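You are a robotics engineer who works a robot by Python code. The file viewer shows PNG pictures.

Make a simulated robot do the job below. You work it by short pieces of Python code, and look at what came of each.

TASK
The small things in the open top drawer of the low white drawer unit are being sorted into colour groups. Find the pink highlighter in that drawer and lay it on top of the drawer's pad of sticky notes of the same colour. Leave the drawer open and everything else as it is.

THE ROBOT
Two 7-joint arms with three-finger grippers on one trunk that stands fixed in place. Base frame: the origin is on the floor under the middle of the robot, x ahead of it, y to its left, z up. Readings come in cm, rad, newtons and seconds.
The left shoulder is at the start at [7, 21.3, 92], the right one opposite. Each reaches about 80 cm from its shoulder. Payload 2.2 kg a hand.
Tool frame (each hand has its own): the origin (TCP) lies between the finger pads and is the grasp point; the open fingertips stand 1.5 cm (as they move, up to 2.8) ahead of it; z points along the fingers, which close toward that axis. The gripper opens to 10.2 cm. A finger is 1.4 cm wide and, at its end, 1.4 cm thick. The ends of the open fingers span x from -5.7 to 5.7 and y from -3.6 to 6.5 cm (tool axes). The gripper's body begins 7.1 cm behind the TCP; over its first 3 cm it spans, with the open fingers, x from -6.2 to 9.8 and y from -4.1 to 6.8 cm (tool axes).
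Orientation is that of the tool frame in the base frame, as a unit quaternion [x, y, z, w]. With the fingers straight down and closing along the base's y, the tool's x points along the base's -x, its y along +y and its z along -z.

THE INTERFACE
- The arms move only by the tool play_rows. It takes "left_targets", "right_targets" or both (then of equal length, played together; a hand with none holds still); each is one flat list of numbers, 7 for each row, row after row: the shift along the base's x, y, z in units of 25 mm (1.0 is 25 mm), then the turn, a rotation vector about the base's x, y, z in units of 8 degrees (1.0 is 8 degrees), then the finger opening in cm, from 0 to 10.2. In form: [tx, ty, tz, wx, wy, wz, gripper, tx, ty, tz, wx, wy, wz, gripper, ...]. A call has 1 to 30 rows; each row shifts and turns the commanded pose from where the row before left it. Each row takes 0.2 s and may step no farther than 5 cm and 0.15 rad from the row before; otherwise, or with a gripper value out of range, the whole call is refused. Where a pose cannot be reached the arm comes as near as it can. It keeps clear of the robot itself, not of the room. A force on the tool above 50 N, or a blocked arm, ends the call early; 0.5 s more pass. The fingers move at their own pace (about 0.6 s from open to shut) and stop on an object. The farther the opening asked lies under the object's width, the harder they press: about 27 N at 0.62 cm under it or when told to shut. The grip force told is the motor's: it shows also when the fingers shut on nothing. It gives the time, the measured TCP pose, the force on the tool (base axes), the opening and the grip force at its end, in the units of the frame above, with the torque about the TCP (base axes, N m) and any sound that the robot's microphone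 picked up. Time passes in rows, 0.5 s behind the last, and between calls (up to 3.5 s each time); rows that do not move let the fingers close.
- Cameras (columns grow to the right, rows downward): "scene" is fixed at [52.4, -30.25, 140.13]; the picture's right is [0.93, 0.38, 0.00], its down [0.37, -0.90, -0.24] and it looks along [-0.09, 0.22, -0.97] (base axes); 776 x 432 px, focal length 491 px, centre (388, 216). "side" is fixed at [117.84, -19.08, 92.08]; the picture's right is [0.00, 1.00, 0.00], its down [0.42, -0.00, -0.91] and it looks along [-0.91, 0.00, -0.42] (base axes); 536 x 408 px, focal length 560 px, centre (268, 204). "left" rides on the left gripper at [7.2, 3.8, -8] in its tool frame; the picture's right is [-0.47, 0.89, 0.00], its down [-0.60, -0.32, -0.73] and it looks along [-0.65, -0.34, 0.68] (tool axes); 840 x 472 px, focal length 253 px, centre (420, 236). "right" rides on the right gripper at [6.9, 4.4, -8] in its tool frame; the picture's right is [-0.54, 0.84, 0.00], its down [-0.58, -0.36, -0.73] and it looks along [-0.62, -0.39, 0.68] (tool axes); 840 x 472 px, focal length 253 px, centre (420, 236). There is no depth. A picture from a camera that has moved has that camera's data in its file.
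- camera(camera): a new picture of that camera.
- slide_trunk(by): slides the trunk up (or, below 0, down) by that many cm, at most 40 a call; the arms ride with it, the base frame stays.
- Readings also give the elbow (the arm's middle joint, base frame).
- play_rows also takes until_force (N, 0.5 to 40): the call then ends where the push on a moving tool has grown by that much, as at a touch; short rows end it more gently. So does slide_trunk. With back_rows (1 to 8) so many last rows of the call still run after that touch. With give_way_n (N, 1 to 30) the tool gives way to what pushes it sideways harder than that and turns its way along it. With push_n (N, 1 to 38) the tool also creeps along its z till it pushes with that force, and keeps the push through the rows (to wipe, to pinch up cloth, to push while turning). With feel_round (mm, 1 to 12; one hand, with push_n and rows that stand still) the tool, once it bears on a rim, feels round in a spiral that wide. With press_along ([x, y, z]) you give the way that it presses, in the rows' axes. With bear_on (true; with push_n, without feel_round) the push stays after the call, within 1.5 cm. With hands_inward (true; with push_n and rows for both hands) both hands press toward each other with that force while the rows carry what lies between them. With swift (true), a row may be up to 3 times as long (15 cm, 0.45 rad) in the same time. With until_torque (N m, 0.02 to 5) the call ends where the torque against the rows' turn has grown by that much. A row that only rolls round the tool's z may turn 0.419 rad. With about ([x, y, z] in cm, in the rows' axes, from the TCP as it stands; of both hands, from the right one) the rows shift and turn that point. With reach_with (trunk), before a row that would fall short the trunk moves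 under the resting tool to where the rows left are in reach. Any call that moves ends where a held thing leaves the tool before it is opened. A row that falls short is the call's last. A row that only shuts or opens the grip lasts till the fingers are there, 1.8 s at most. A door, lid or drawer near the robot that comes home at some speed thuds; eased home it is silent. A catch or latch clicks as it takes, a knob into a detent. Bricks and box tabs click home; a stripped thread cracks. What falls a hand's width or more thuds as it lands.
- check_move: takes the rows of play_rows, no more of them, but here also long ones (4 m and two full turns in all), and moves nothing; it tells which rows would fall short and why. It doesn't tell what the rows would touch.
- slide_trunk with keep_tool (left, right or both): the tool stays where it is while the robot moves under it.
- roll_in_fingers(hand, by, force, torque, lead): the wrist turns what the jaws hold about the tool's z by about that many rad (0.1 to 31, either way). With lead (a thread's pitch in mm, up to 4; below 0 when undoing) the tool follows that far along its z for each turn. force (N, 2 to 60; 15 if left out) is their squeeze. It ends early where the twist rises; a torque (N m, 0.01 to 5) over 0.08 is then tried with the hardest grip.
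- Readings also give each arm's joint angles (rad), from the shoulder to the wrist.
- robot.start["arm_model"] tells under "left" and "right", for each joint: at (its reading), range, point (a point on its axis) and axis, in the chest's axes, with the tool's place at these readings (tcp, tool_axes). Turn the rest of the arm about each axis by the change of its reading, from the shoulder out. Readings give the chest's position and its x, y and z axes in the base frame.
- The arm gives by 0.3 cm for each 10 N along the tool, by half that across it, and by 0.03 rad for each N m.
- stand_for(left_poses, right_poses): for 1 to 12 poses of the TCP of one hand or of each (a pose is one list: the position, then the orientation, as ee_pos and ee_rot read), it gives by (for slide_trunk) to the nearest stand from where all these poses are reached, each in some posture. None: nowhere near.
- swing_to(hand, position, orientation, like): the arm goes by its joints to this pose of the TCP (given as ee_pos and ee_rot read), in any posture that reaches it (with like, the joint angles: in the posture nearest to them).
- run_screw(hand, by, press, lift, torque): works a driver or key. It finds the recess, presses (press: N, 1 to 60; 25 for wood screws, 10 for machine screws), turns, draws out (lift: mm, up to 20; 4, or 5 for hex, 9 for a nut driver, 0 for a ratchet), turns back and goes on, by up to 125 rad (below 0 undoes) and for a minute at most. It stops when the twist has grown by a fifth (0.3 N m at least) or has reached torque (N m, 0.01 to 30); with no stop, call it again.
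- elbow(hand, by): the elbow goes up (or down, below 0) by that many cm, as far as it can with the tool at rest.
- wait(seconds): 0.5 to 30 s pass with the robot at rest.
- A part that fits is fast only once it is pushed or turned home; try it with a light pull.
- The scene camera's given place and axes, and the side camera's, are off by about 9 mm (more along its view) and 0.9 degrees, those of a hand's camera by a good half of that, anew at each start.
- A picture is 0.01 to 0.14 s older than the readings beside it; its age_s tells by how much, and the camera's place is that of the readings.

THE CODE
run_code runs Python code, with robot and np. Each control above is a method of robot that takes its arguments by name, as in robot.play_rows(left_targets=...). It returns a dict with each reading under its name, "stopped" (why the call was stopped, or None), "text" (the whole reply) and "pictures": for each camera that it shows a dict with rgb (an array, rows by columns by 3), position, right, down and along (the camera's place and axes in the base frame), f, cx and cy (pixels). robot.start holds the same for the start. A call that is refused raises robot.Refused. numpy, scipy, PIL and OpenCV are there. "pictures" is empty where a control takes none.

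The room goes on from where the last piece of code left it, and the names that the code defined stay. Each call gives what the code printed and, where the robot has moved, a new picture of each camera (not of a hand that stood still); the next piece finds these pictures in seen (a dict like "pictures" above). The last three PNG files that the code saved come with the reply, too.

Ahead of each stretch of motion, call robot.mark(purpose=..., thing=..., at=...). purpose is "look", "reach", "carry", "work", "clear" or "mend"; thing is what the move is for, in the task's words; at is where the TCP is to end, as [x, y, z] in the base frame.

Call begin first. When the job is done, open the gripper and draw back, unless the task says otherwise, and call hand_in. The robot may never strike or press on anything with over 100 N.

Request:
begin()

```text
The code runs in /workdir/runs/start0.
time: 0.0
left_ee_pos: [34.95, -0.31, 79.22]
left_ee_rot: [-0.001, 1.0, 0.0, 0.0]
left_ft_force: [0.3, -0.4, 0.0]
left_moment: [-0.02, -0.01, -0.01]
left_width: 10.03
left_grip_force: 0.0
left_joint angles: [1.421, 0.206, -1.126, 1.991, 1.602, -2.009, 1.759]
left_elbow: [36.75, 24.65, 88.74]
right_ee_pos: [33.64, -23.94, 72.51]
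right_ee_rot: [0.001, 1.0, 0.0, -0.001]
right_ft_force: [0.0, -0.2, -0.5]
right_moment: [0.02, -0.04, -0.01]
right_width: 9.98
right_grip_force: 0.0
right_joint angles: [0.833, 1.026, -0.642, 2.386, 1.504, -2.009, 1.173]
right_elbow: [21.14, -46.19, 82.16]
trunk travel left (down, up): [-45.7, 48.3]
chest position: [-0.04, 0.06, 91.97]
chest axes: [[1.0, -0.0004, 0.0], [0.0004, 1.0, 0.0], [0.0, 0.0, 1.0]]
at 0 s; pictures: scene, right, left, side
```

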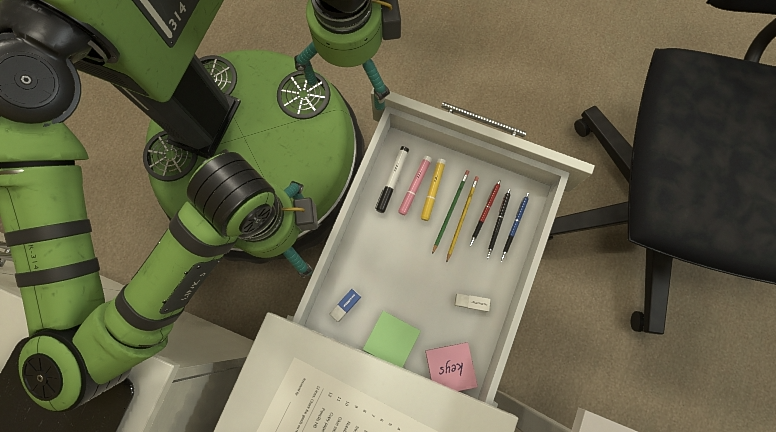

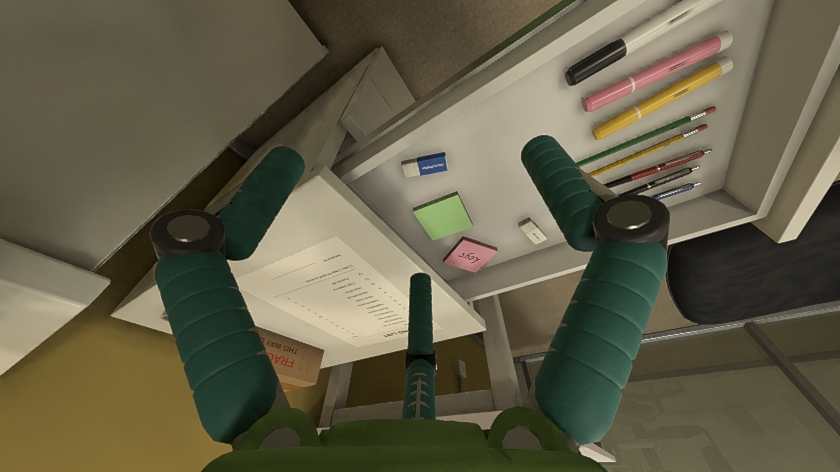

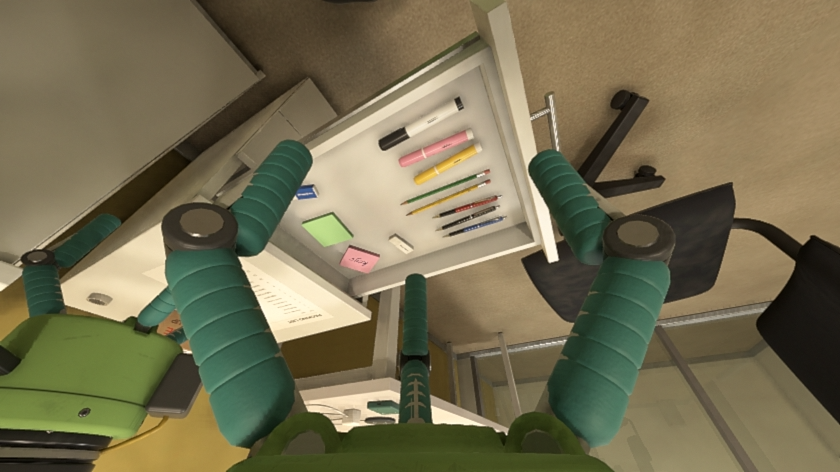

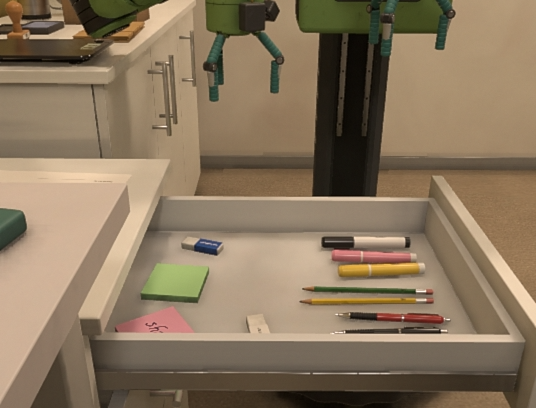

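```python
from PIL import Image
P=robot.start["pictures"]
for k,v in P.items():
    print(k,{a:(np.round(b,4) if a!='rgb' else b.shape) for a,b in v.items()})
def crop(p,box,s,name):
    Image.fromarray(p['rgb']).crop(box).resize(((box[2]-box[0])*s,(box[3]-box[1])*s),Image.BICUBIC).save(name)
crop(P['scene'],(300,120,540,420),4,'a.png')
crop(P['side'],(60,170,536,390),3,'b.png')
crop(P['right'],(380,0,780,300),3,'c.png')
print(robot.start['arm_model'])
```

```text
scene {'position': array([ 52.4 , -30.25, 140.13]), 'right': array([0.9256, 0.3786, 0.    ]), 'down': array([ 0.3677, -0.899 , -0.238 ]), 'along': array([-0.0901,  0.2203, -0.9713]), 'f': np.float64(491.1), 'cx': np.float64(388.0), 'cy': np.float64(216.0), 'age_s': np.float64(0.075), 'rgb': (432, 776, 3)}
right {'position': array([ 26.76, -19.72,  80.41]), 'right': array([ 5.355e-01,  8.446e-01, -2.000e-04]), 'down': array([ 0.5758, -0.365 ,  0.7315]), 'along': array([ 0.6178, -0.3919, -0.6818]), 'f': np.float64(253.3), 'cx': np.float64(420.0), 'cy': np.float64(236.0), 'age_s': np.float64(0.094), 'rgb': (472, 840, 3)}
left {'position': array([27.78,  3.47, 87.13]), 'right': array([0.4651, 0.8853, 0.0009]), 'down': array([ 0.6036, -0.3179,  0.7312]), 'along': array([ 0.6475, -0.3395, -0.6821]), 'f': np.float64(253.3), 'cx': np.float64(420.0), 'cy': np.float64(236.0), 'age_s': np.float64(0.068), 'rgb': (472, 840, 3)}
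side {'position': array([117.84, -19.08,  92.08]), 'right': array([0.0043, 1.    , 0.    ]), 'down': array([ 0.4216, -0.0018, -0.9068]), 'along': array([-0.9068,  0.0039, -0.4216]), 'f': np.float64(560.5), 'cx': np.float64(268.0), 'cy': np.float64(204.0), 'age_s': np.float64(0.077), 'rgb': (408, 536, 3)}
{'left': {'at': [1.42017, 0.2056, -1.12556, 1.99212, 1.60274, -2.00818, 1.75999], 'range': [[-1.15192, 2.96706], [-0.40143, 2.56563], [-2.56563, 2.56563], [0.03491, 2.51327], [-2.86234, 2.86234], [-2.00713, 2.00713], [-3.00197, 3.00197]], 'point': [[7.0, 14.62, 0.0], [7.0, 21.33, 0.0], [15.76, 23.17, -1.33], [36.9, 24.94, -3.29], [38.21, 16.51, 0.57], [34.98, -0.33, 8.59], [34.98, -0.33, 3.09]], 'axis': [[0.0, -1.0, 0.0], [0.15, 0.0, 0.9887], [-0.9679, -0.2041, 0.1469], [-0.0485, -0.4217, -0.9055], [0.1707, 0.8897, -0.4235], [-0.9821, 0.1885, 0.0001], [0.0, -0.0001, 1.0]], 'slides': [False, False, False, False, False, False, False], 'tcp': [34.98, -0.33, -12.76], 'tool_axes': [[-1.0, 0.0004, 0.0], [0.0004, 1.0, 0.0001], [0.0, 0.0001, -1.0]]}, 'right': {'at': [0.83322, 1.0266, -0.6428, 2.38517, 1.505, -2.00818, 1.17286], 'range': [[-1.15192, 2.96706], [-0.40143, 2.56563], [-2.56563, 2.56563], [0.03491, 2.51327], [-2.86234, 2.86234], [-2.00713, 2.00713], [-3.00197, 3.00197]], 'point': [[7.0, -14.62, 0.0], [7.0, -21.33, 0.0], [10.47, -29.07, -3.15], [21.19, -46.24, -9.79], [27.0, -39.84, -6.19], [33.65, -24.03, 1.82], [33.65, -24.03, -3.68]], 'axis': [[0.0, -1.0, 0.0], [-0.6725, 0.0, -0.7401], [0.3831, -0.8556, -0.3482], [-0.1038, -0.4144, 0.9042], [0.3512, 0.8352, 0.4231], [0.9217, -0.388, 0.0007], [0.0005, -0.0008, -1.0]], 'slides': [False, False, False, False, False, False, False], 'tcp': [33.66, -24.04, -19.53], 'tool_axes': [[-1.0, 0.0004, -0.0005], [0.0004, 1.0, -0.0008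], [0.0005, -0.0008, -1.0]]}}
at 0 s; pictures: a.png, b.png, c.png
```

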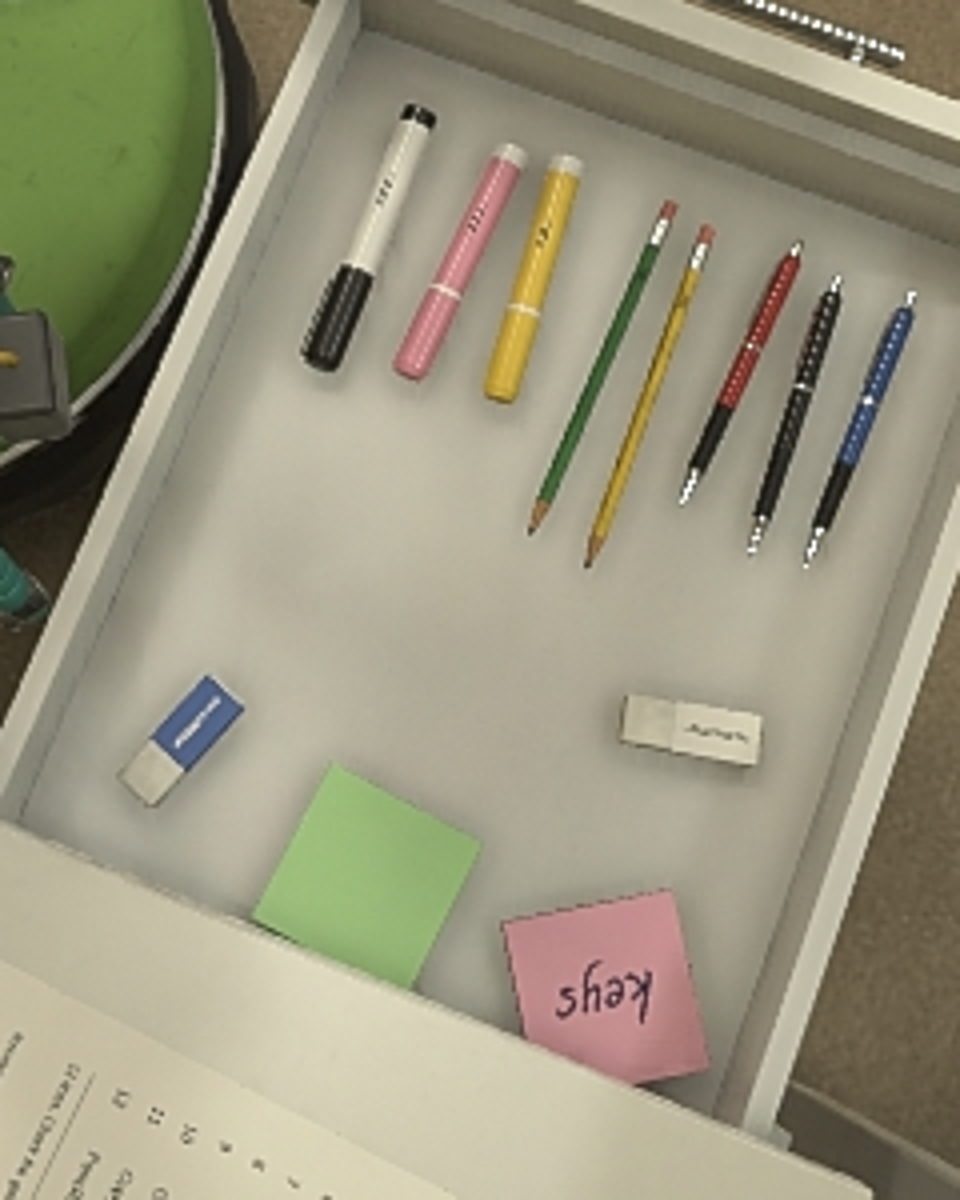

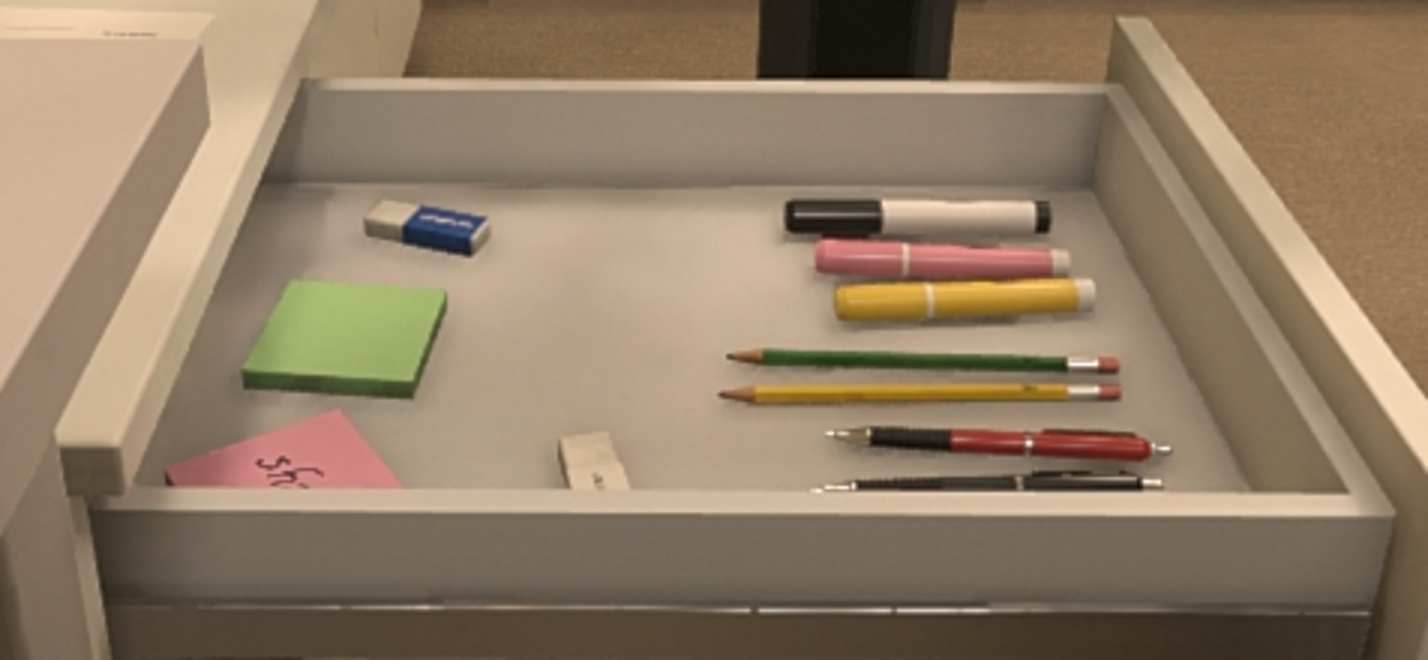

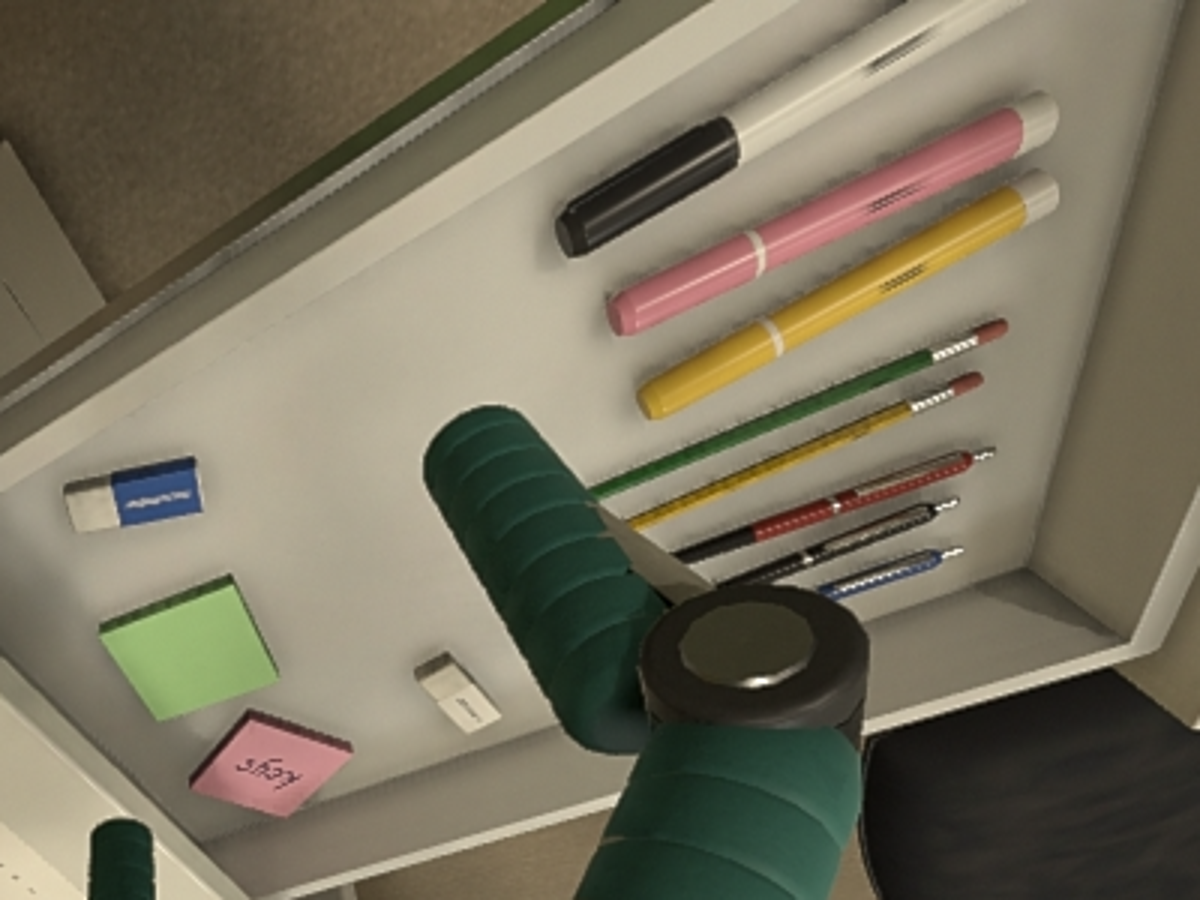

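```python
crop(P['left'],(270,20,570,330),4,'a.png')
crop(P['right'],(300,130,580,350),5,'b.png')
crop(P['scene'],(240,70,620,432),3,'c.png')
```

```text
at 0 s; pictures: a.png, b.png, c.png
```

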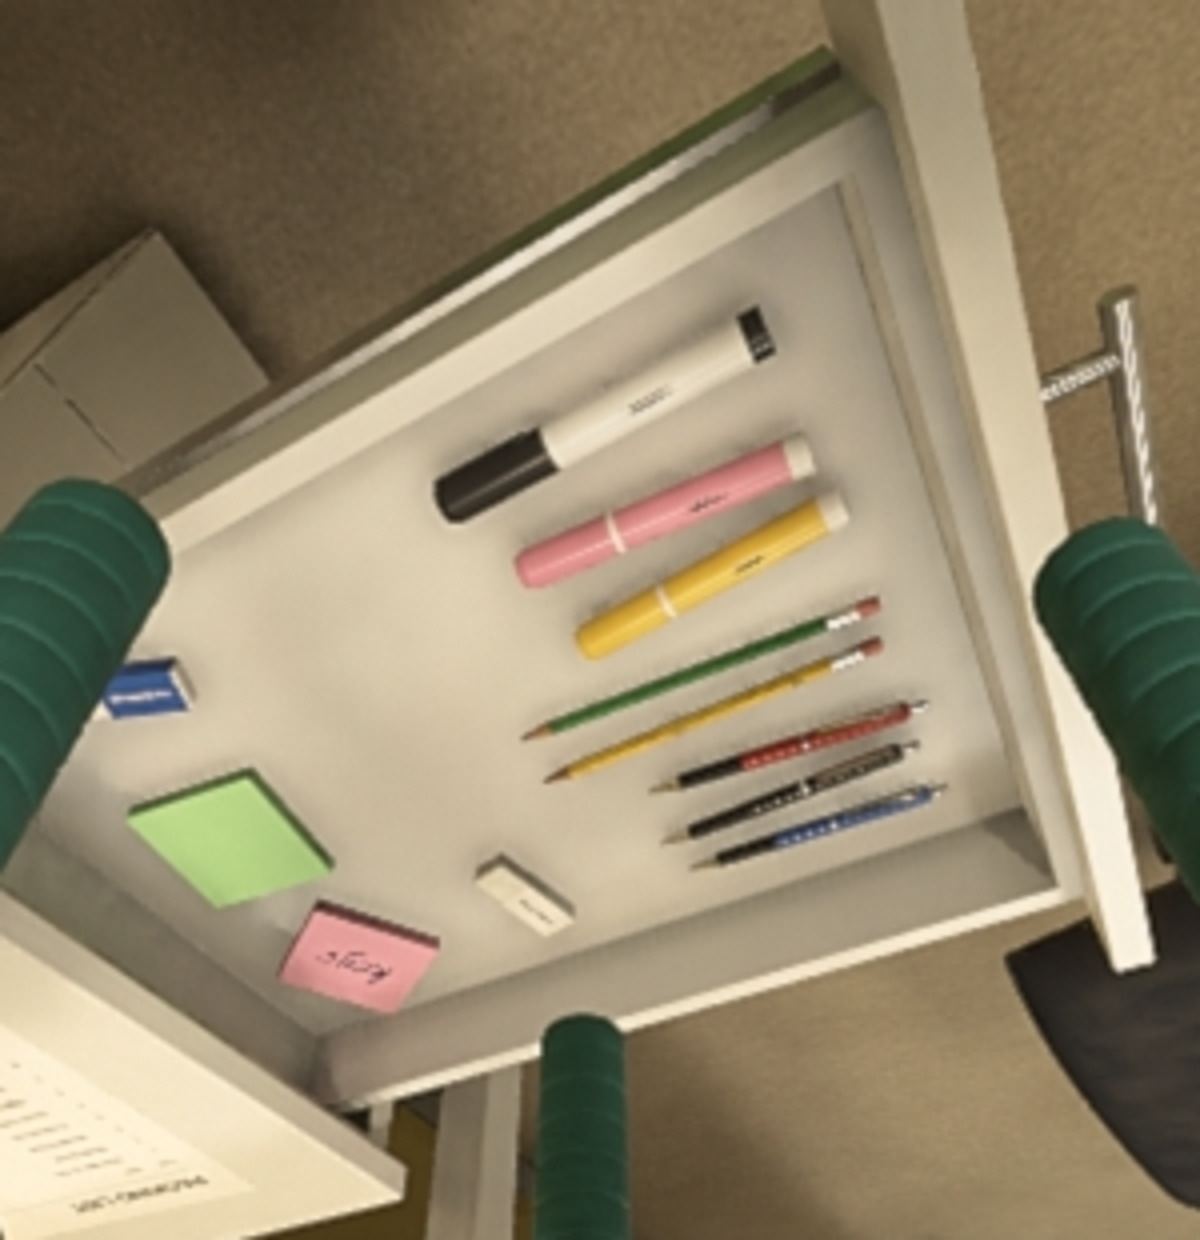

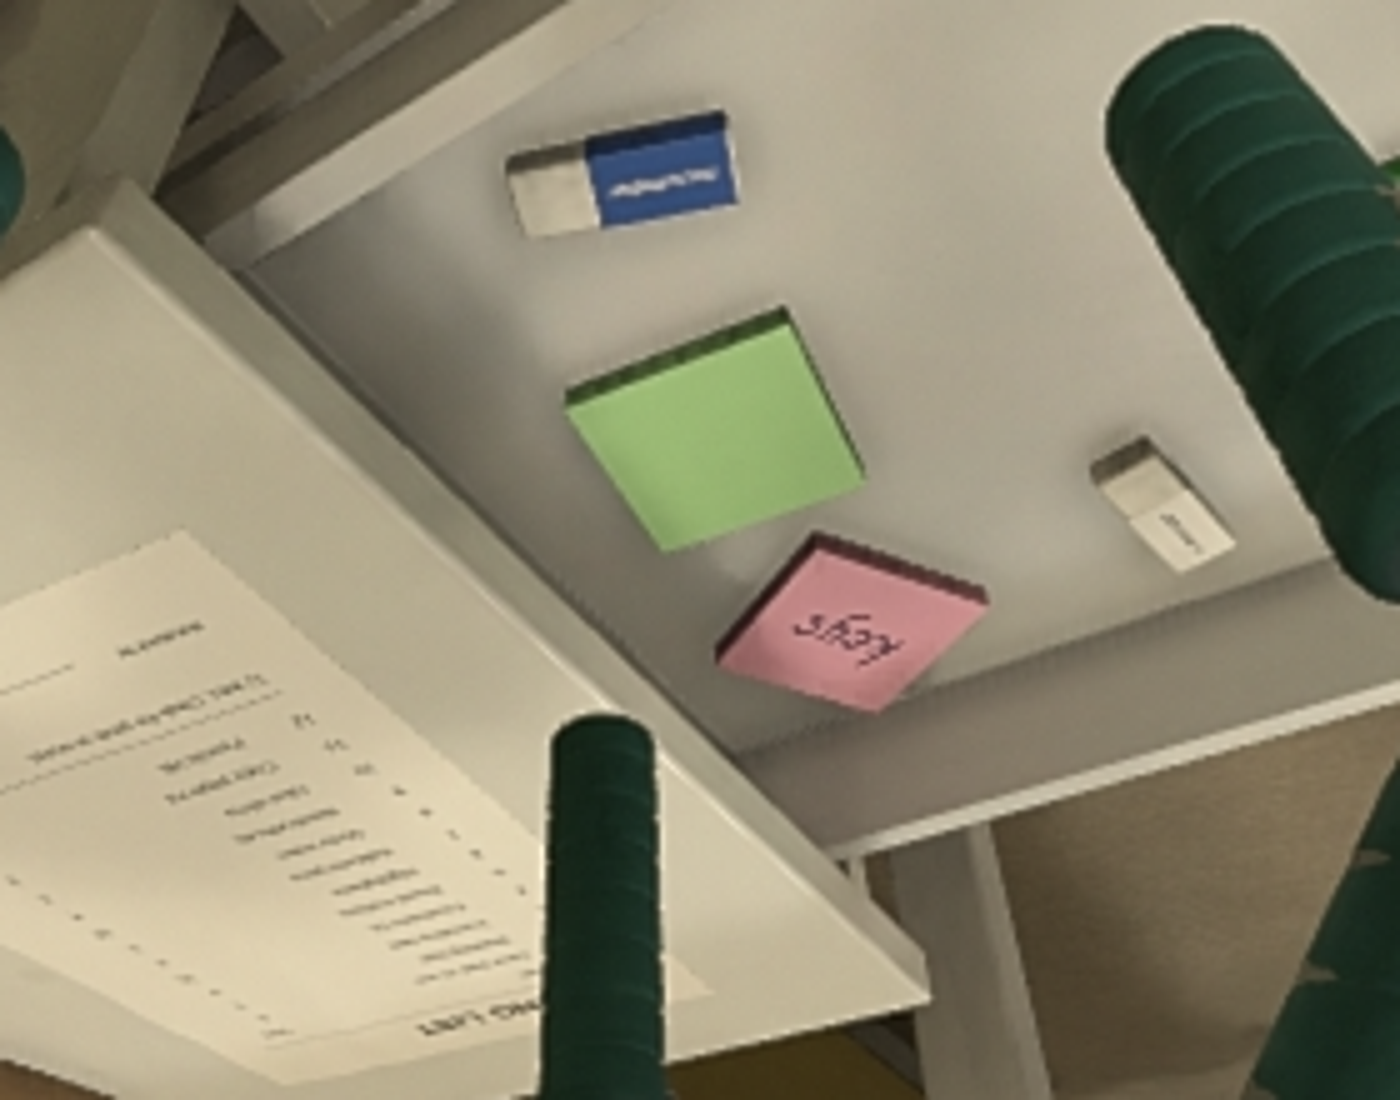

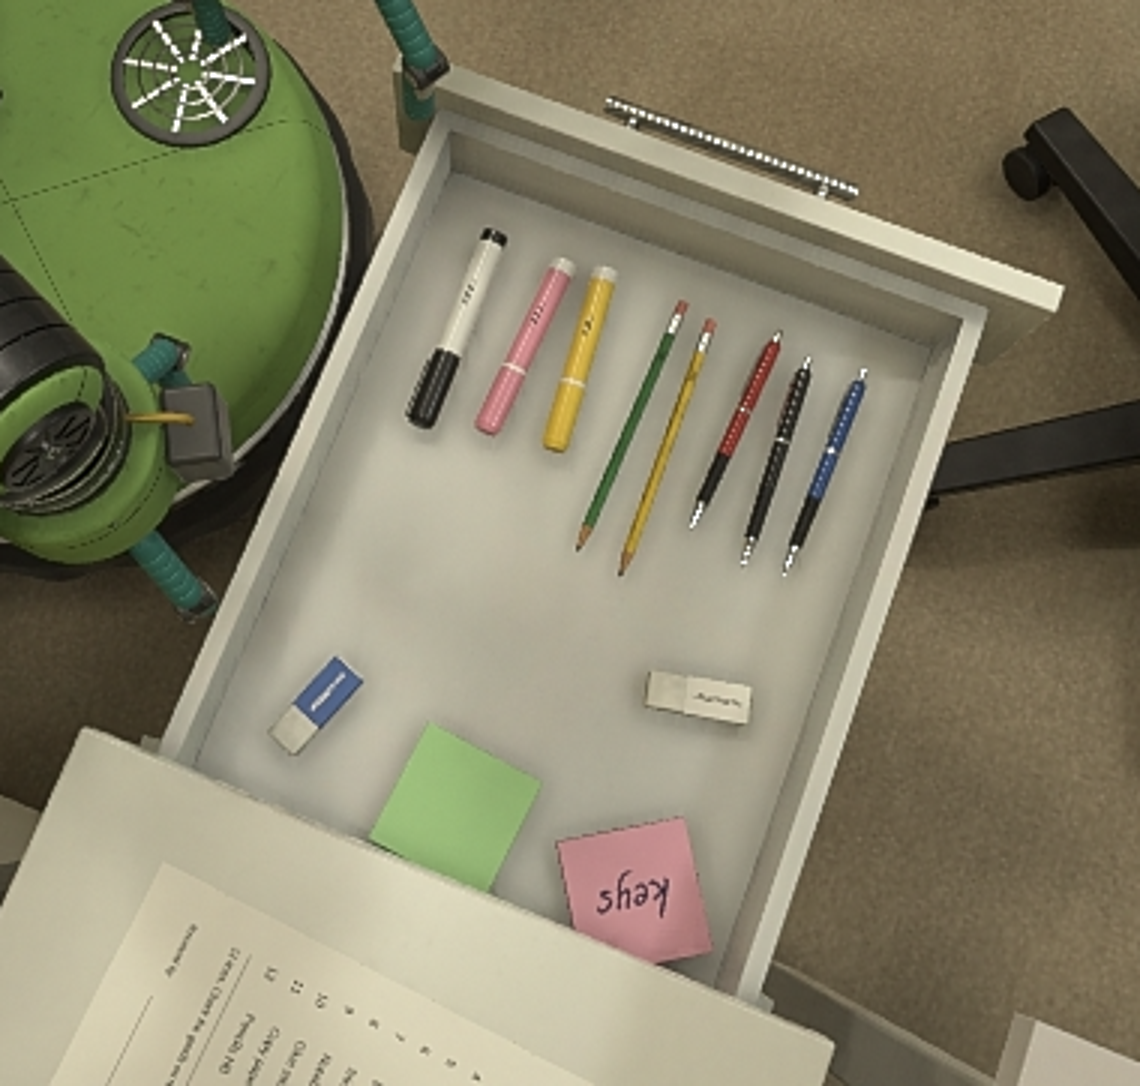

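```python
from scipy.optimize import least_squares
from scipy.spatial.transform import Rotation as Rot
def c(o,s,p): return (o[0]+p[0]/s,o[1]+p[1]/s)
sa=lambda *p:c((300,120),4,p); sc=lambda *p:c((240,70),3,p); sd=lambda *p:c((60,170),3,p)
r1=lambda *p:c((380,0),3,p); r2=lambda *p:c((300,130),5,p); l1=lambda *p:c((270,20),4,p)
obs={
'pring':dict(scene=sa(445,291),side=sd(906,259),right=r1(754,253),left=l1(616,533)),
'yring':dict(scene=sa(524,311),side=sd(929,300),right=r1(771,338),left=l1(666,602)),
'pcap':dict(scene=sa(407,377),side=sd(816,256),right=r1(616,316),left=l1(520,571)),
'ptail':dict(scene=sa(515,146),side=sd(1069,263),right=r1(1053,112),left=l1(812,453)),
'ycap':dict(scene=sa(500,401),side=sd(836,303),right=r1(646,404),left=l1(581,644)),
'ytail':dict(scene=sa(568,157),side=sd(1094,294),right=r1(1054,188),left=l1(844,506)),
'mcap':dict(scene=sa(319,368),side=sd(785,217),right=r1(566,234),left=l1(441,504)),
'mtail':dict(scene=sa(421,105),side=sd(1050,217),left=l1(766,330)),
'gtip':dict(scene=sa(530,535),side=sd(726,356),left=l1(522,740)),
'ytip':dict(scene=sa(587,568),side=sd(719,394),left=l1(543,782)),
'G1':dict(scene=sa(334,762),side=sd(446,290),right=r2(790,323),left=l1(246,779)),
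'G2':dict(scene=sa(481,845),side=sd(414,381),right=r2(864,479),left=l1(329,871)),
'G3':dict(side=sd(244,371),right=r2(668,553),left=l1(220,907)),
'G4':dict(scene=sa(253,915),side=sd(291,280),right=r2(566,408),left=l1(129,821)),
'K1':dict(scene=sa(502,922),side=sd(339,409),right=r2(820,549),left=l1(320,912)),
'K2':dict(scene=sa(671,888),right=r2(988,604),left=l1(438,950)),
'K3':dict(scene=sa(709,1066),right=r2(877,712),left=l1(392,1013)),
'K4':dict(side=sd(165,472),right=r2(718,664),left=l1(279,977)),
'T1':dict(scene=sc(84,728),right=r2(92,231),side=(169,160)),
'T2':dict(scene=sc(834,1043),right=r2(929,997),left=l1(403,1196),side=sd(122,447)),
'F2o':dict(scene=sc(1063,288),left=l1(1153,963),right=(797,240)),
'F2i':dict(scene=sc(1058,310),left=l1(1115,971),right=(779,242)),
'Wfar':dict(scene=sc(965,318),side=sd(1349,494),right=r1(1130,641),left=l1(1058,889)),
'Wnear':dict(scene=sc(450,132),side=sd(1104,93)),
'Bnear':dict(scene=sc(452,172),side=sd(1092,190),left=l1(838,183)),
'Bfar':dict(right=r1(1028,566),left=l1(1018,808)),
}
def camR(p): return np.array([p['right'],p['down'],p['along']]).T
def proj(p,X,d=None):
    R=camR(p); o=np.array(p['position'],float)
    if d is not None:
        o=o+R@d[:3]; R=R@Rot.from_rotvec(d[3:]).as_matrix()
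    q=(np.asarray(X)-o)@R
    return np.stack([p['cx']+p['f']*q[...,0]/q[...,2],p['cy']+p['f']*q[...,1]/q[...,2]],-1)
def ray(p,uv,d=None):
    R=camR(p); o=np.array(p['position'],float)
    if d is not None:
        o=o+R@d[:3]; R=R@Rot.from_rotvec(d[3:]).as_matrix()
    v=R@np.array([(uv[0]-p['cx'])/p['f'],(uv[1]-p['cy'])/p['f'],1]); return o,v/np.linalg.norm(v)
def tri(rs):
    A=sum(np.eye(3)-np.outer(v,v) for o,v in rs); b=sum((np.eye(3)-np.outer(v,v))@o for o,v in rs)
    return np.linalg.solve(A,b)
views={k:(k,P[k]) for k in P}
cams=['scene','side','left','right']
def BA(verbose=True):
    names=list(obs)
    X0=np.array([tri([ray(views[v][1],uv) for v,uv in obs[n].items()]) for n in names])
    def res(x):
        D=dict(zip(cams,x[:24].reshape(4,6))); X=x[24:].reshape(-1,3); r=[]
        for n,Xi in zip(names,X):
            for v,uv in obs[n].items():
                r+=list((proj(views[v][1],Xi,D[views[v][0]])-uv)/0.6)
        for k in cams:
            s=1 if k in('scene','side') else 0.55
            r+=list(D[k][:3]/(np.array([.5,.5,.8])*s))+list(D[k][3:]/(0.009*s))
        return np.array(r)
    s=least_squares(res,np.r_[np.zeros(24),X0.ravel()],loss='soft_l1',f_scale=2)
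    D=dict(zip(cams,s.x[:24].reshape(4,6))); X=dict(zip(names,s.x[24:].reshape(-1,3)))
    if verbose:
        for k in cams: print(k,np.round(D[k],4))
        for n in names: print(n,np.round(X[n],2),{v:tuple(np.round(proj(views[v][1],X[n],D[views[v][0]])-uv,1).tolist()) for v,uv in obs[n].items()})
    return D,X
D,X=BA()
for a,b in [('K1','K2'),('K2','K3'),('K3','K4'),('K4','K1'),('G1','G2'),('G1','G4'),('pcap','ptail')]: print(a,b,np.linalg.norm(X[a]-X[b]))
```

```text
scene [ 0.0357  0.3248  0.6771 -0.0082 -0.0074  0.0043]
side [-0.3102  0.0098 -0.0571 -0.0041 -0.0015 -0.0104]
left [ 0.0597 -0.0158 -0.4716 -0.0031  0.0018 -0.0016]
right [ 0.0573  0.0054  0.0362  0.0009 -0.0013 -0.0002]
pring [46.27 -5.31 50.03] {'scene': (0.0, 0.3), 'side': (-0.4, 0.0), 'right': (0.2, -0.2), 'left': (0.2, 0.1)}
yring [50.06 -4.82 50.03] {'scene': (-0.0, 0.2), 'side': (-0.6, 0.0), 'right': (0.2, 0.0), 'left': (0.4, -0.2)}
pcap [46.03 -9.71 49.95] {'scene': (-0.3, -0.6), 'side': (-0.4, 0.4), 'right': (0.2, -0.1), 'left': (-0.1, 0.4)}
ptail [46.66  2.72 50.11] {'scene': (-0.3, -0.1), 'side': (0.3, -0.0), 'right': (-0.0, 0.3), 'left': (-0.1, -0.3)}
ycap [50.41 -9.17 49.98] {'scene': (-0.6, -0.7), 'side': (-0.1, 0.4), 'right': (-0.0, 0.0), 'left': (0.1, 0.6)}
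ytail [49.35  3.2  50.07] {'scene': (0.5, -0.0), 'side': (-0.2, -0.4), 'right': (-0.2, -0.1), 'left': (0.4, -0.2)}
mcap [ 42.06 -10.87  49.98] {'scene': (-0.3, -0.5), 'side': (-0.2, 0.1), 'right': (-0.2, -0.1), 'left': (0.3, 0.4)}
mtail [41.83  2.82 50.06] {'scene': (0.1, 1.0), 'side': (-0.2, -0.3), 'left': (0.6, -0.3)}
gtip [ 54.13 -14.51  49.51] {'scene': (0.1, -0.1), 'side': (0.0, 0.0), 'left': (-0.2, 0.0)}
ytip [ 57.07 -14.97  49.5 ] {'scene': (-0.2, -0.1), 'side': (-0.0, 0.1), 'left': (0.0, 0.2)}
G1 [ 49.6  -27.53  50.09] {'scene': (-0.4, 0.1), 'side': (0.2, -0.0), 'right': (-0.2, 0.2), 'left': (0.6, -0.0)}
G2 [ 56.97 -28.31  49.98] {'scene': (-0.3, -0.6), 'side': (-0.6, 0.1), 'right': (0.1, 0.1), 'left': (0.4, -0.0)}
G3 [ 56.45 -35.71  50.09] {'side': (-0.0, -0.0), 'right': (-0.1, -0.2), 'left': (0.2, 0.2)}
G4 [ 48.87 -34.98  50.11] {'scene': (-0.0, 0.3), 'side': (0.3, 0.1), 'right': (0.2, 0.3), 'left': (-0.3, -0.4)}
K1 [ 59.21 -31.08  50.09] {'scene': (0.7, 0.2), 'side': (0.4, 0.0), 'right': (-0.3, 0.1), 'left': (-0.9, -0.2)}
K2 [ 65.45 -27.    50.05] {'scene': (-0.2, 0.2), 'right': (0.3, -0.0), 'left': (0.0, -0.0)}
K3 [ 69.51 -33.32  50.16] {'scene': (0.0, -0.0), 'right': (-0.1, -0.1), 'left': (-0.0, 0.2)}
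K4 [ 63.36 -37.44  49.94] {'side': (0.1, 0.1), 'right': (-0.2, -0.1), 'left': (-0.0, 0.3)}
T1 [ 33.14 -35.1   59.98] {'scene': (0.2, 0.6), 'right': (-0.1, -0.1), 'side': (0.6, -0.1)}
T2 [ 74.9  -34.89  59.84] {'scene': (0.2, -0.0), 'right': (0.4, -0.3), 'left': (-0.4, -0.2), 'side': (-0.2, -0.1)}
F2o [74.62  9.15 57.75] {'scene': (0.3, -0.6), 'left': (-0.5, 0.5), 'right': (-0.1, -0.4)}
F2i [74.78  7.71 57.43] {'scene': (-0.3, 0.3), 'left': (0.6, -0.3), 'right': (-0.1, 0.3)}
Wfar [70.45  6.28 54.89] {'scene': (-0.5, 0.5), 'side': (0.5, -0.0), 'right': (0.1, 0.2), 'left': (-0.4, -0.2)}
Wnear [37.37  6.09 55.  ] {'scene': (0.2, -0.4), 'side': (-0.3, 0.1)}
Bnear [38.62  6.   49.95] {'scene': (5.4, 0.1), 'side': (1.0, -0.3), 'left': (-2.7, -0.4)}
Bfar [69.99  6.01 49.57] {'right': (-0.0, -0.0), 'left': (0.0, 0.0)}
K1 K2 7.450830810872751
K2 K3 7.506878337555749
K3 K4 7.401868271853982
K4 K1 7.599775651395052
G1 G2 7.411586662617211
G1 G4 7.491219279783749
pcap ptail 12.446207325151056
at 0 s; pictures: none, as the robot has not moved
```

```python
print('desk corner',tri([ray(P['scene'],(579,409),D['scene']),ray(P['side'],(127,183),D['side'])]))
R0=Rot.from_quat([0,1,0,0])
def yawR(deg): return Rot.from_euler('z',deg,degrees=True)*R0
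pick=[45.7,-2.9,52.1]+list(yawR(-93).as_quat())
place=[64.3,-30.1,53.0]+list(yawR(-101).as_quat())
hov=[45.7,-2.9,60]+list(yawR(-93).as_quat())
print(robot.stand_for(right_poses=[pick])['text'])
print(robot.stand_for(right_poses=[place])['text'])
print(robot.stand_for(right_poses=[hov,pick,place])['text'])
def rows_from(poses,p0,Rr0):
    out=[];p=np.array(p0,float);R=Rr0
    for q,Rq,g in poses:
        out+=list((np.array(q)-p)/2.5)+list(np.degrees((Rq*R.inv()).as_rotvec())/8)+[g]
        p=np.array(q,float);R=Rq
    return [float(a) for a in out]
S=robot.start
pr=np.array(S['right_ee_pos']);Rr=Rot.from_quat(S['right_ee_rot'])
pl=np.array(S['left_ee_pos']);Rl=Rot.from_quat(S['left_ee_rot'])
N=12
ps=[(pr+(np.array(hov[:3])-pr)*t,yawR(-93*t),3.6) for t in np.linspace(0,1,N+1)[1:]]
ps2=ps+[(pick[:3],yawR(-93),3.6),([46,-5,57],yawR(-93),3),([64,-25,56],yawR(-101),3),(place[:3],yawR(-101),3)]
print(robot.check_move(right_targets=rows_from(ps2,pr,Rr))['text'])
ls=[(pl+np.array([-2,16,0])*min(1,t*1.3),Rl,10.0) for t in np.linspace(0,1,N+1)[1:]]
ls+= [ls[-1]]*4
print(robot.check_move(right_targets=rows_from(ps2,pr,Rr),left_targets=rows_from(ls,pl,Rl))['text'])
crop(P['side'],(180,0,320,120),8,'a.png')
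```

```text
desk corner [ 77.33025204 -30.32307237  74.75428415]
by: 0.0
by: None
by: None
right hand would fall short: row 10, 11, 12, 13, 14, 15, 16 (row 10: the arm would meet the other arm; short by 1.0 cm and 0.052 rad; the last pose is in reach with the trunk moved by -15.0 cm; with reach_with the robot looks for a place from which the rows are in reach)
right hand would fall short: row 15, 16 (row 15: the arm is stretched; short by 1.0 cm and 0.0 rad; the last pose is in reach with the trunk moved by -15.0 cm; with reach_with the robot looks for a place from which the rows are in reach)
at 0 s; pictures: scene, side, a.png
```

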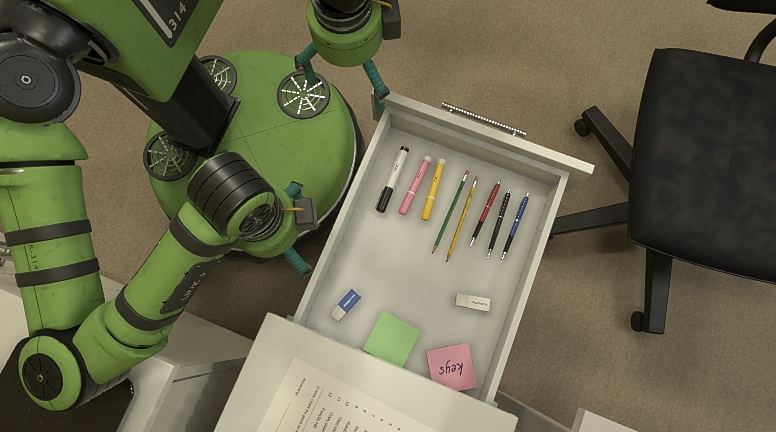

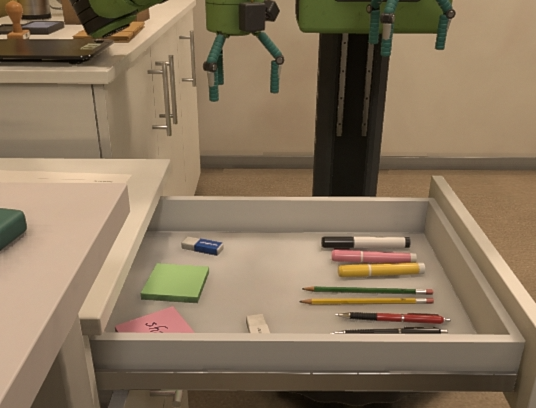

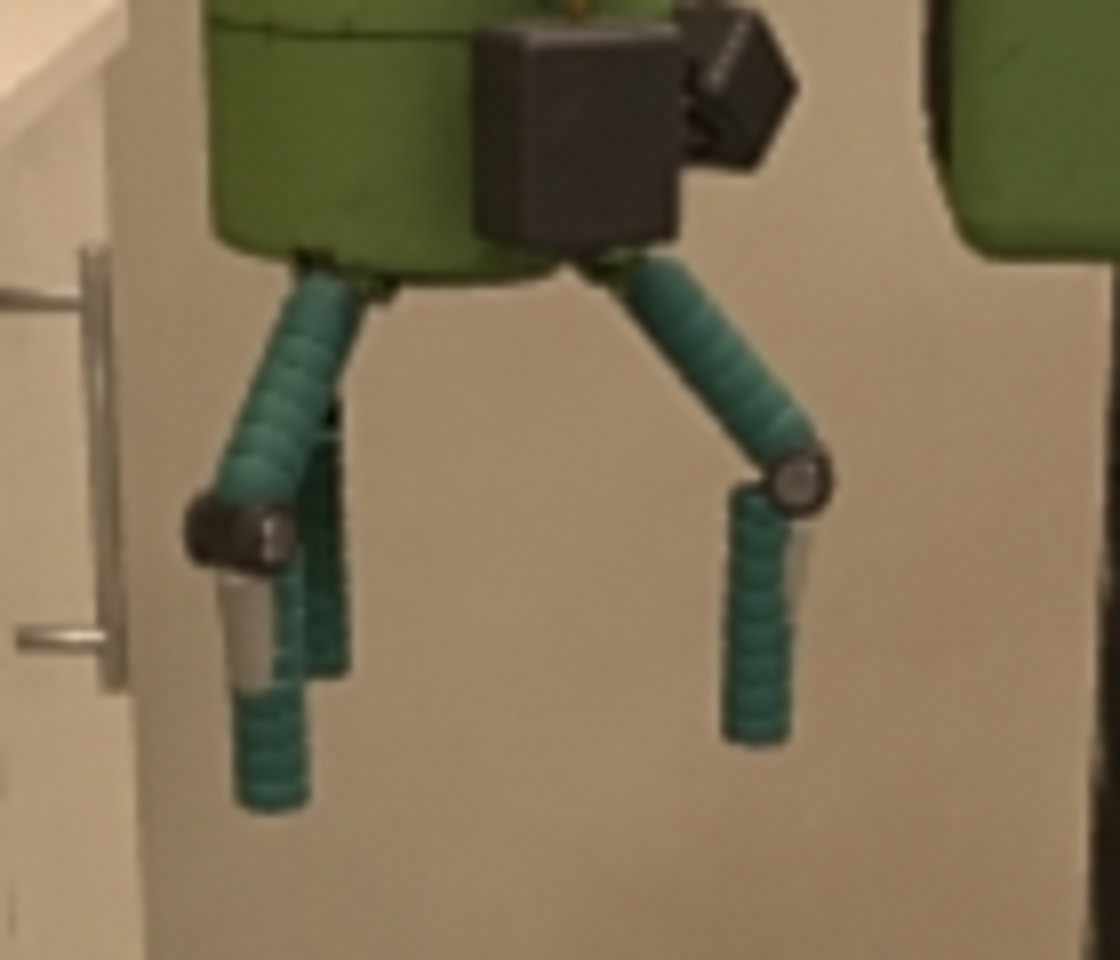

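```python
from scipy.spatial.transform import Slerp
def gR(psi,lean=6):
    u=np.array([np.cos(np.radians(psi)),np.sin(np.radians(psi)),0])
    return Rot.from_rotvec(-np.radians(lean)*u)*yawR(psi-180)
def tcp_for(pen,R,off=(0,0.5,2.35)): return np.array(pen)-R.apply(off)
for lean in (4,6,8):
  for psi in (50,60,79):
    R=gR(psi,lean); p=tcp_for([64.3,-31.7,50.9],R)
    print(lean,psi,np.round(p,2),robot.stand_for(right_poses=[[float(a) for a in list(p)+list(R.as_quat())]])['text'])
Rg=gR(87.1); pg=tcp_for([46.35,-3.5,50.0],Rg); print(pg,Rg.as_matrix())
def ease(N): 
    t=np.linspace(0,1,N+1)[1:]; return t*t*(3-2*t)
hov=pg+np.array([-0.6,0,15.7])
sl=Slerp([0,1],Rot.concatenate([Rr,Rg]))
N=18
ps=[(pr+(hov-pr)*t,sl(t),10-6.4*min(1,t*1.2)) for t in ease(N)]
tl=list(ease(12))+[1]*6
ls=[(pl+np.array([-2,15,0])*t,Rl,10.0) for t in tl]
print(robot.check_move(right_targets=rows_from(ps,pr,Rr),left_targets=rows_from(ls,pl,Rl))['text'])
print('counter',tri([ray(P['scene'],(176,363),D['scene']),ray(P['side'],(108,70),D['side'])]))
```

```text
4 50 [ 63.79 -31.27  53.21] by: None
4 60 [ 63.73 -31.37  53.21] by: None
4 79 [ 63.65 -31.57  53.21] by: None
6 50 [ 63.73 -31.22  53.18] by: None
6 60 [ 63.66 -31.33  53.18] by: None
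6 79 [ 63.57 -31.56  53.18] by: -20.0
8 50 [ 63.67 -31.17  53.16] by: -20.0
8 60 [ 63.59 -31.29  53.16] by: -10.0
8 79 [ 63.49 -31.54  53.16] by: -20.0
[45.60804856 -3.46241436 52.28486222] [[ 0.05059294  0.99324827  0.1043946 ]
 [ 0.99871936 -0.05031579 -0.0052884 ]
 [ 0.          0.10452846 -0.9945219 ]]
every row is in reach
counter [ 27.99727308 -44.70475259  73.19962275]
at 0 s; pictures: scene, side
```

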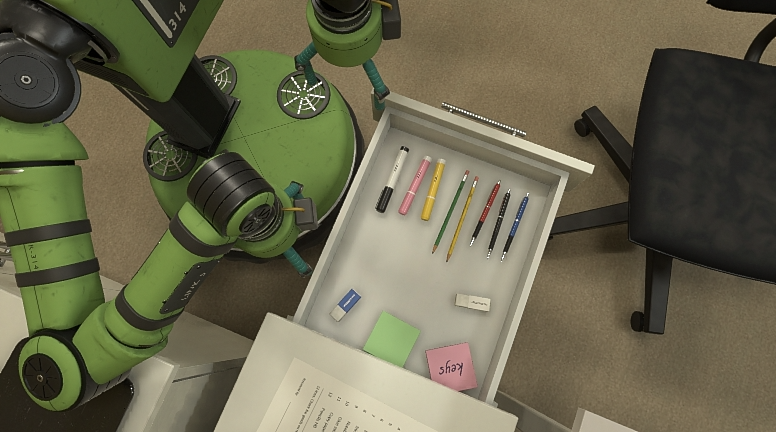

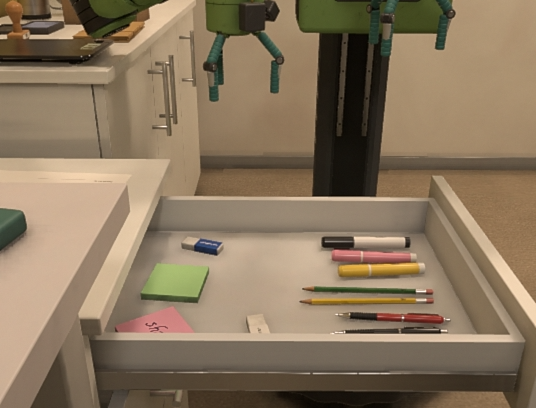

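```python
Rg=gR(87.1,7); pg=tcp_for([46.35,-3.5,50.0],Rg)
hov=pg+np.array([-0.5,0,16.0])
sl=Slerp([0,1],Rot.concatenate([Rr,Rg]))
ps=[(pr+(hov-pr)*t,sl(t),10-6.4*min(1,t*1.2)) for t in ease(18)]
rt=rows_from(ps,pr,Rr); lt=rows_from(ls,pl,Rl)
ck=robot.check_move(right_targets=rt,left_targets=lt)['text']; print(ck)
if ck.startswith('every row'):
    robot.mark(purpose="reach",thing="pink highlighter",at=[float(a) for a in pg])
    r=robot.play_rows(right_targets=rt,left_targets=lt); print(r['text'])
```

```text
every row is in reach
time: 4.2
left_ee_pos: [32.95, 14.64, 79.11]
left_ee_rot: [0.0, 1.0, 0.0, 0.0]
left_ft_force: [-0.7, 0.3, -0.1]
left_moment: [0.01, 0.06, -0.02]
left_width: 10.03
left_grip_force: 0.1
left_joint angles: [1.663, 0.833, -1.318, 2.334, 1.841, -1.758, 1.532]
left_elbow: [29.28, 41.89, 94.44]
right_ee_pos: [45.13, -3.57, 68.2]
right_ee_rot: [0.723, 0.688, 0.039, 0.045]
right_ft_force: [0.3, 0.1, -0.4]
right_moment: [-0.03, 0.02, -0.01]
right_width: 3.57
right_grip_force: 0.0
right_joint angles: [1.265, 0.372, -1.293, 1.831, 1.211, -1.784, 2.988]
right_elbow: [35.11, -29.79, 83.94]
left joints allow a turn about the tool's z of: [4.538, -1.571]
right joints allow a turn about the tool's z of: [0.0, -5.934]
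trunk travel left (down, up): [-45.7, 48.3]
chest position: [0.0, -0.03, 91.96]
chest axes: [[1.0, 0.0, 0.0], [0.0, 1.0, -0.0001], [0.0, 0.0001, 1.0]]
at 4 s; pictures: scene, right, left, side
```

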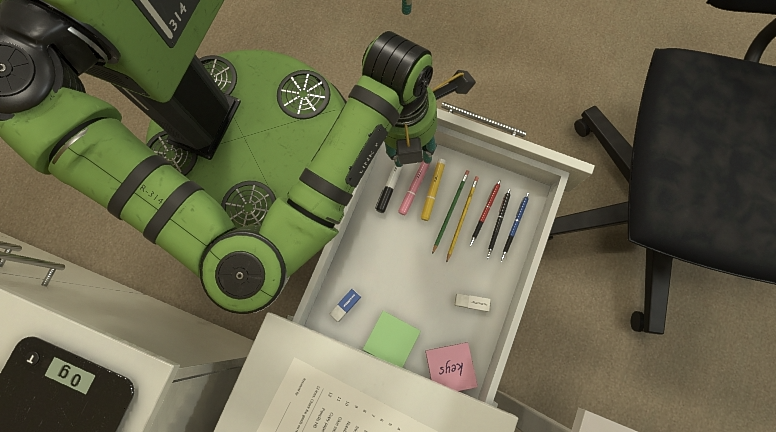

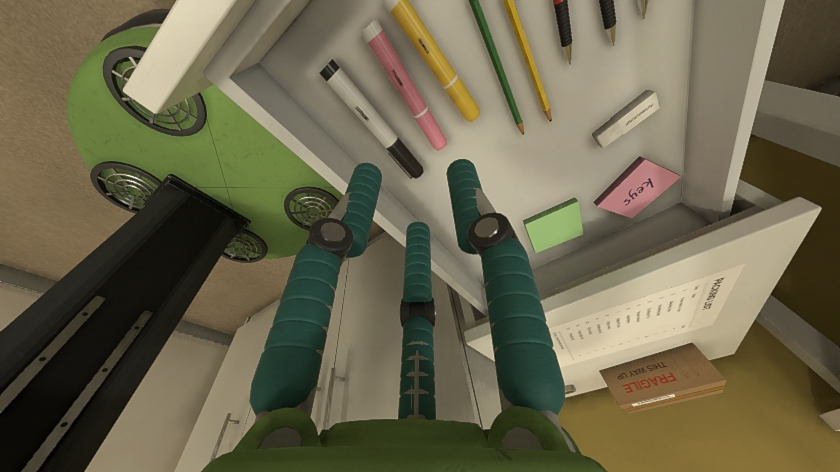

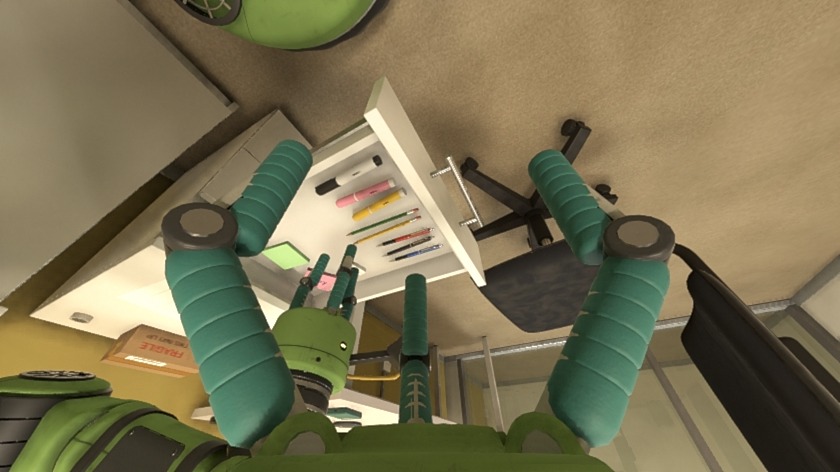

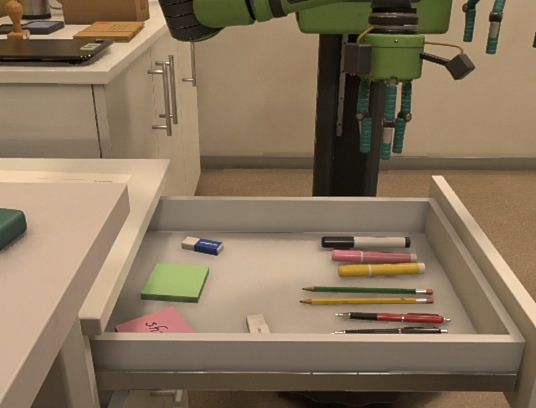

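```python
S1=dict(seen); st1=r
views['r1']=('right',S1['right']); views['l1']=('left',S1['left'])
crop(S1['right'],(300,0,580,260),5,'a.png')
crop(S1['right'],(500,70,840,290),4,'b.png')
crop(S1['side'],(325,20,485,170),8,'c.png')
for n in X: print(n,np.round(proj(S1['right'],X[n],D['right']),1))
```

```text
pring [420.3 113.1]
yring [450.1  82.7]
pcap [441.3 147.7]
ptail [366.5  26. ]
ycap [474.  118.7]
ytail [388.4  -8. ]
mcap [418.5 175.1]
mtail [324.6  67.1]
gtip [523.3 135.5]
ytip [549.9 122.4]
G1 [524.9 225. ]
G2 [576.2 201.9]
G3 [582.9 233.5]
G4 [535.4 253. ]
K1 [596.5 206.3]
K2 [643.  160.4]
K3 [679.  177.5]
K4 [630.6 217.4]
T1 [467.5 343.2]
T2 [816.4 207.2]
F2o [ 3186.6 -4874.1]
F2i [ 2103.7 -2646.3]
Wfar [ 932.9 -792.3]
Wnear [232.2  81.7]
Bnear [267.8  57.6]
Bfar [ 717.6 -473. ]
at 4 s; pictures: a.png, b.png, c.png
```

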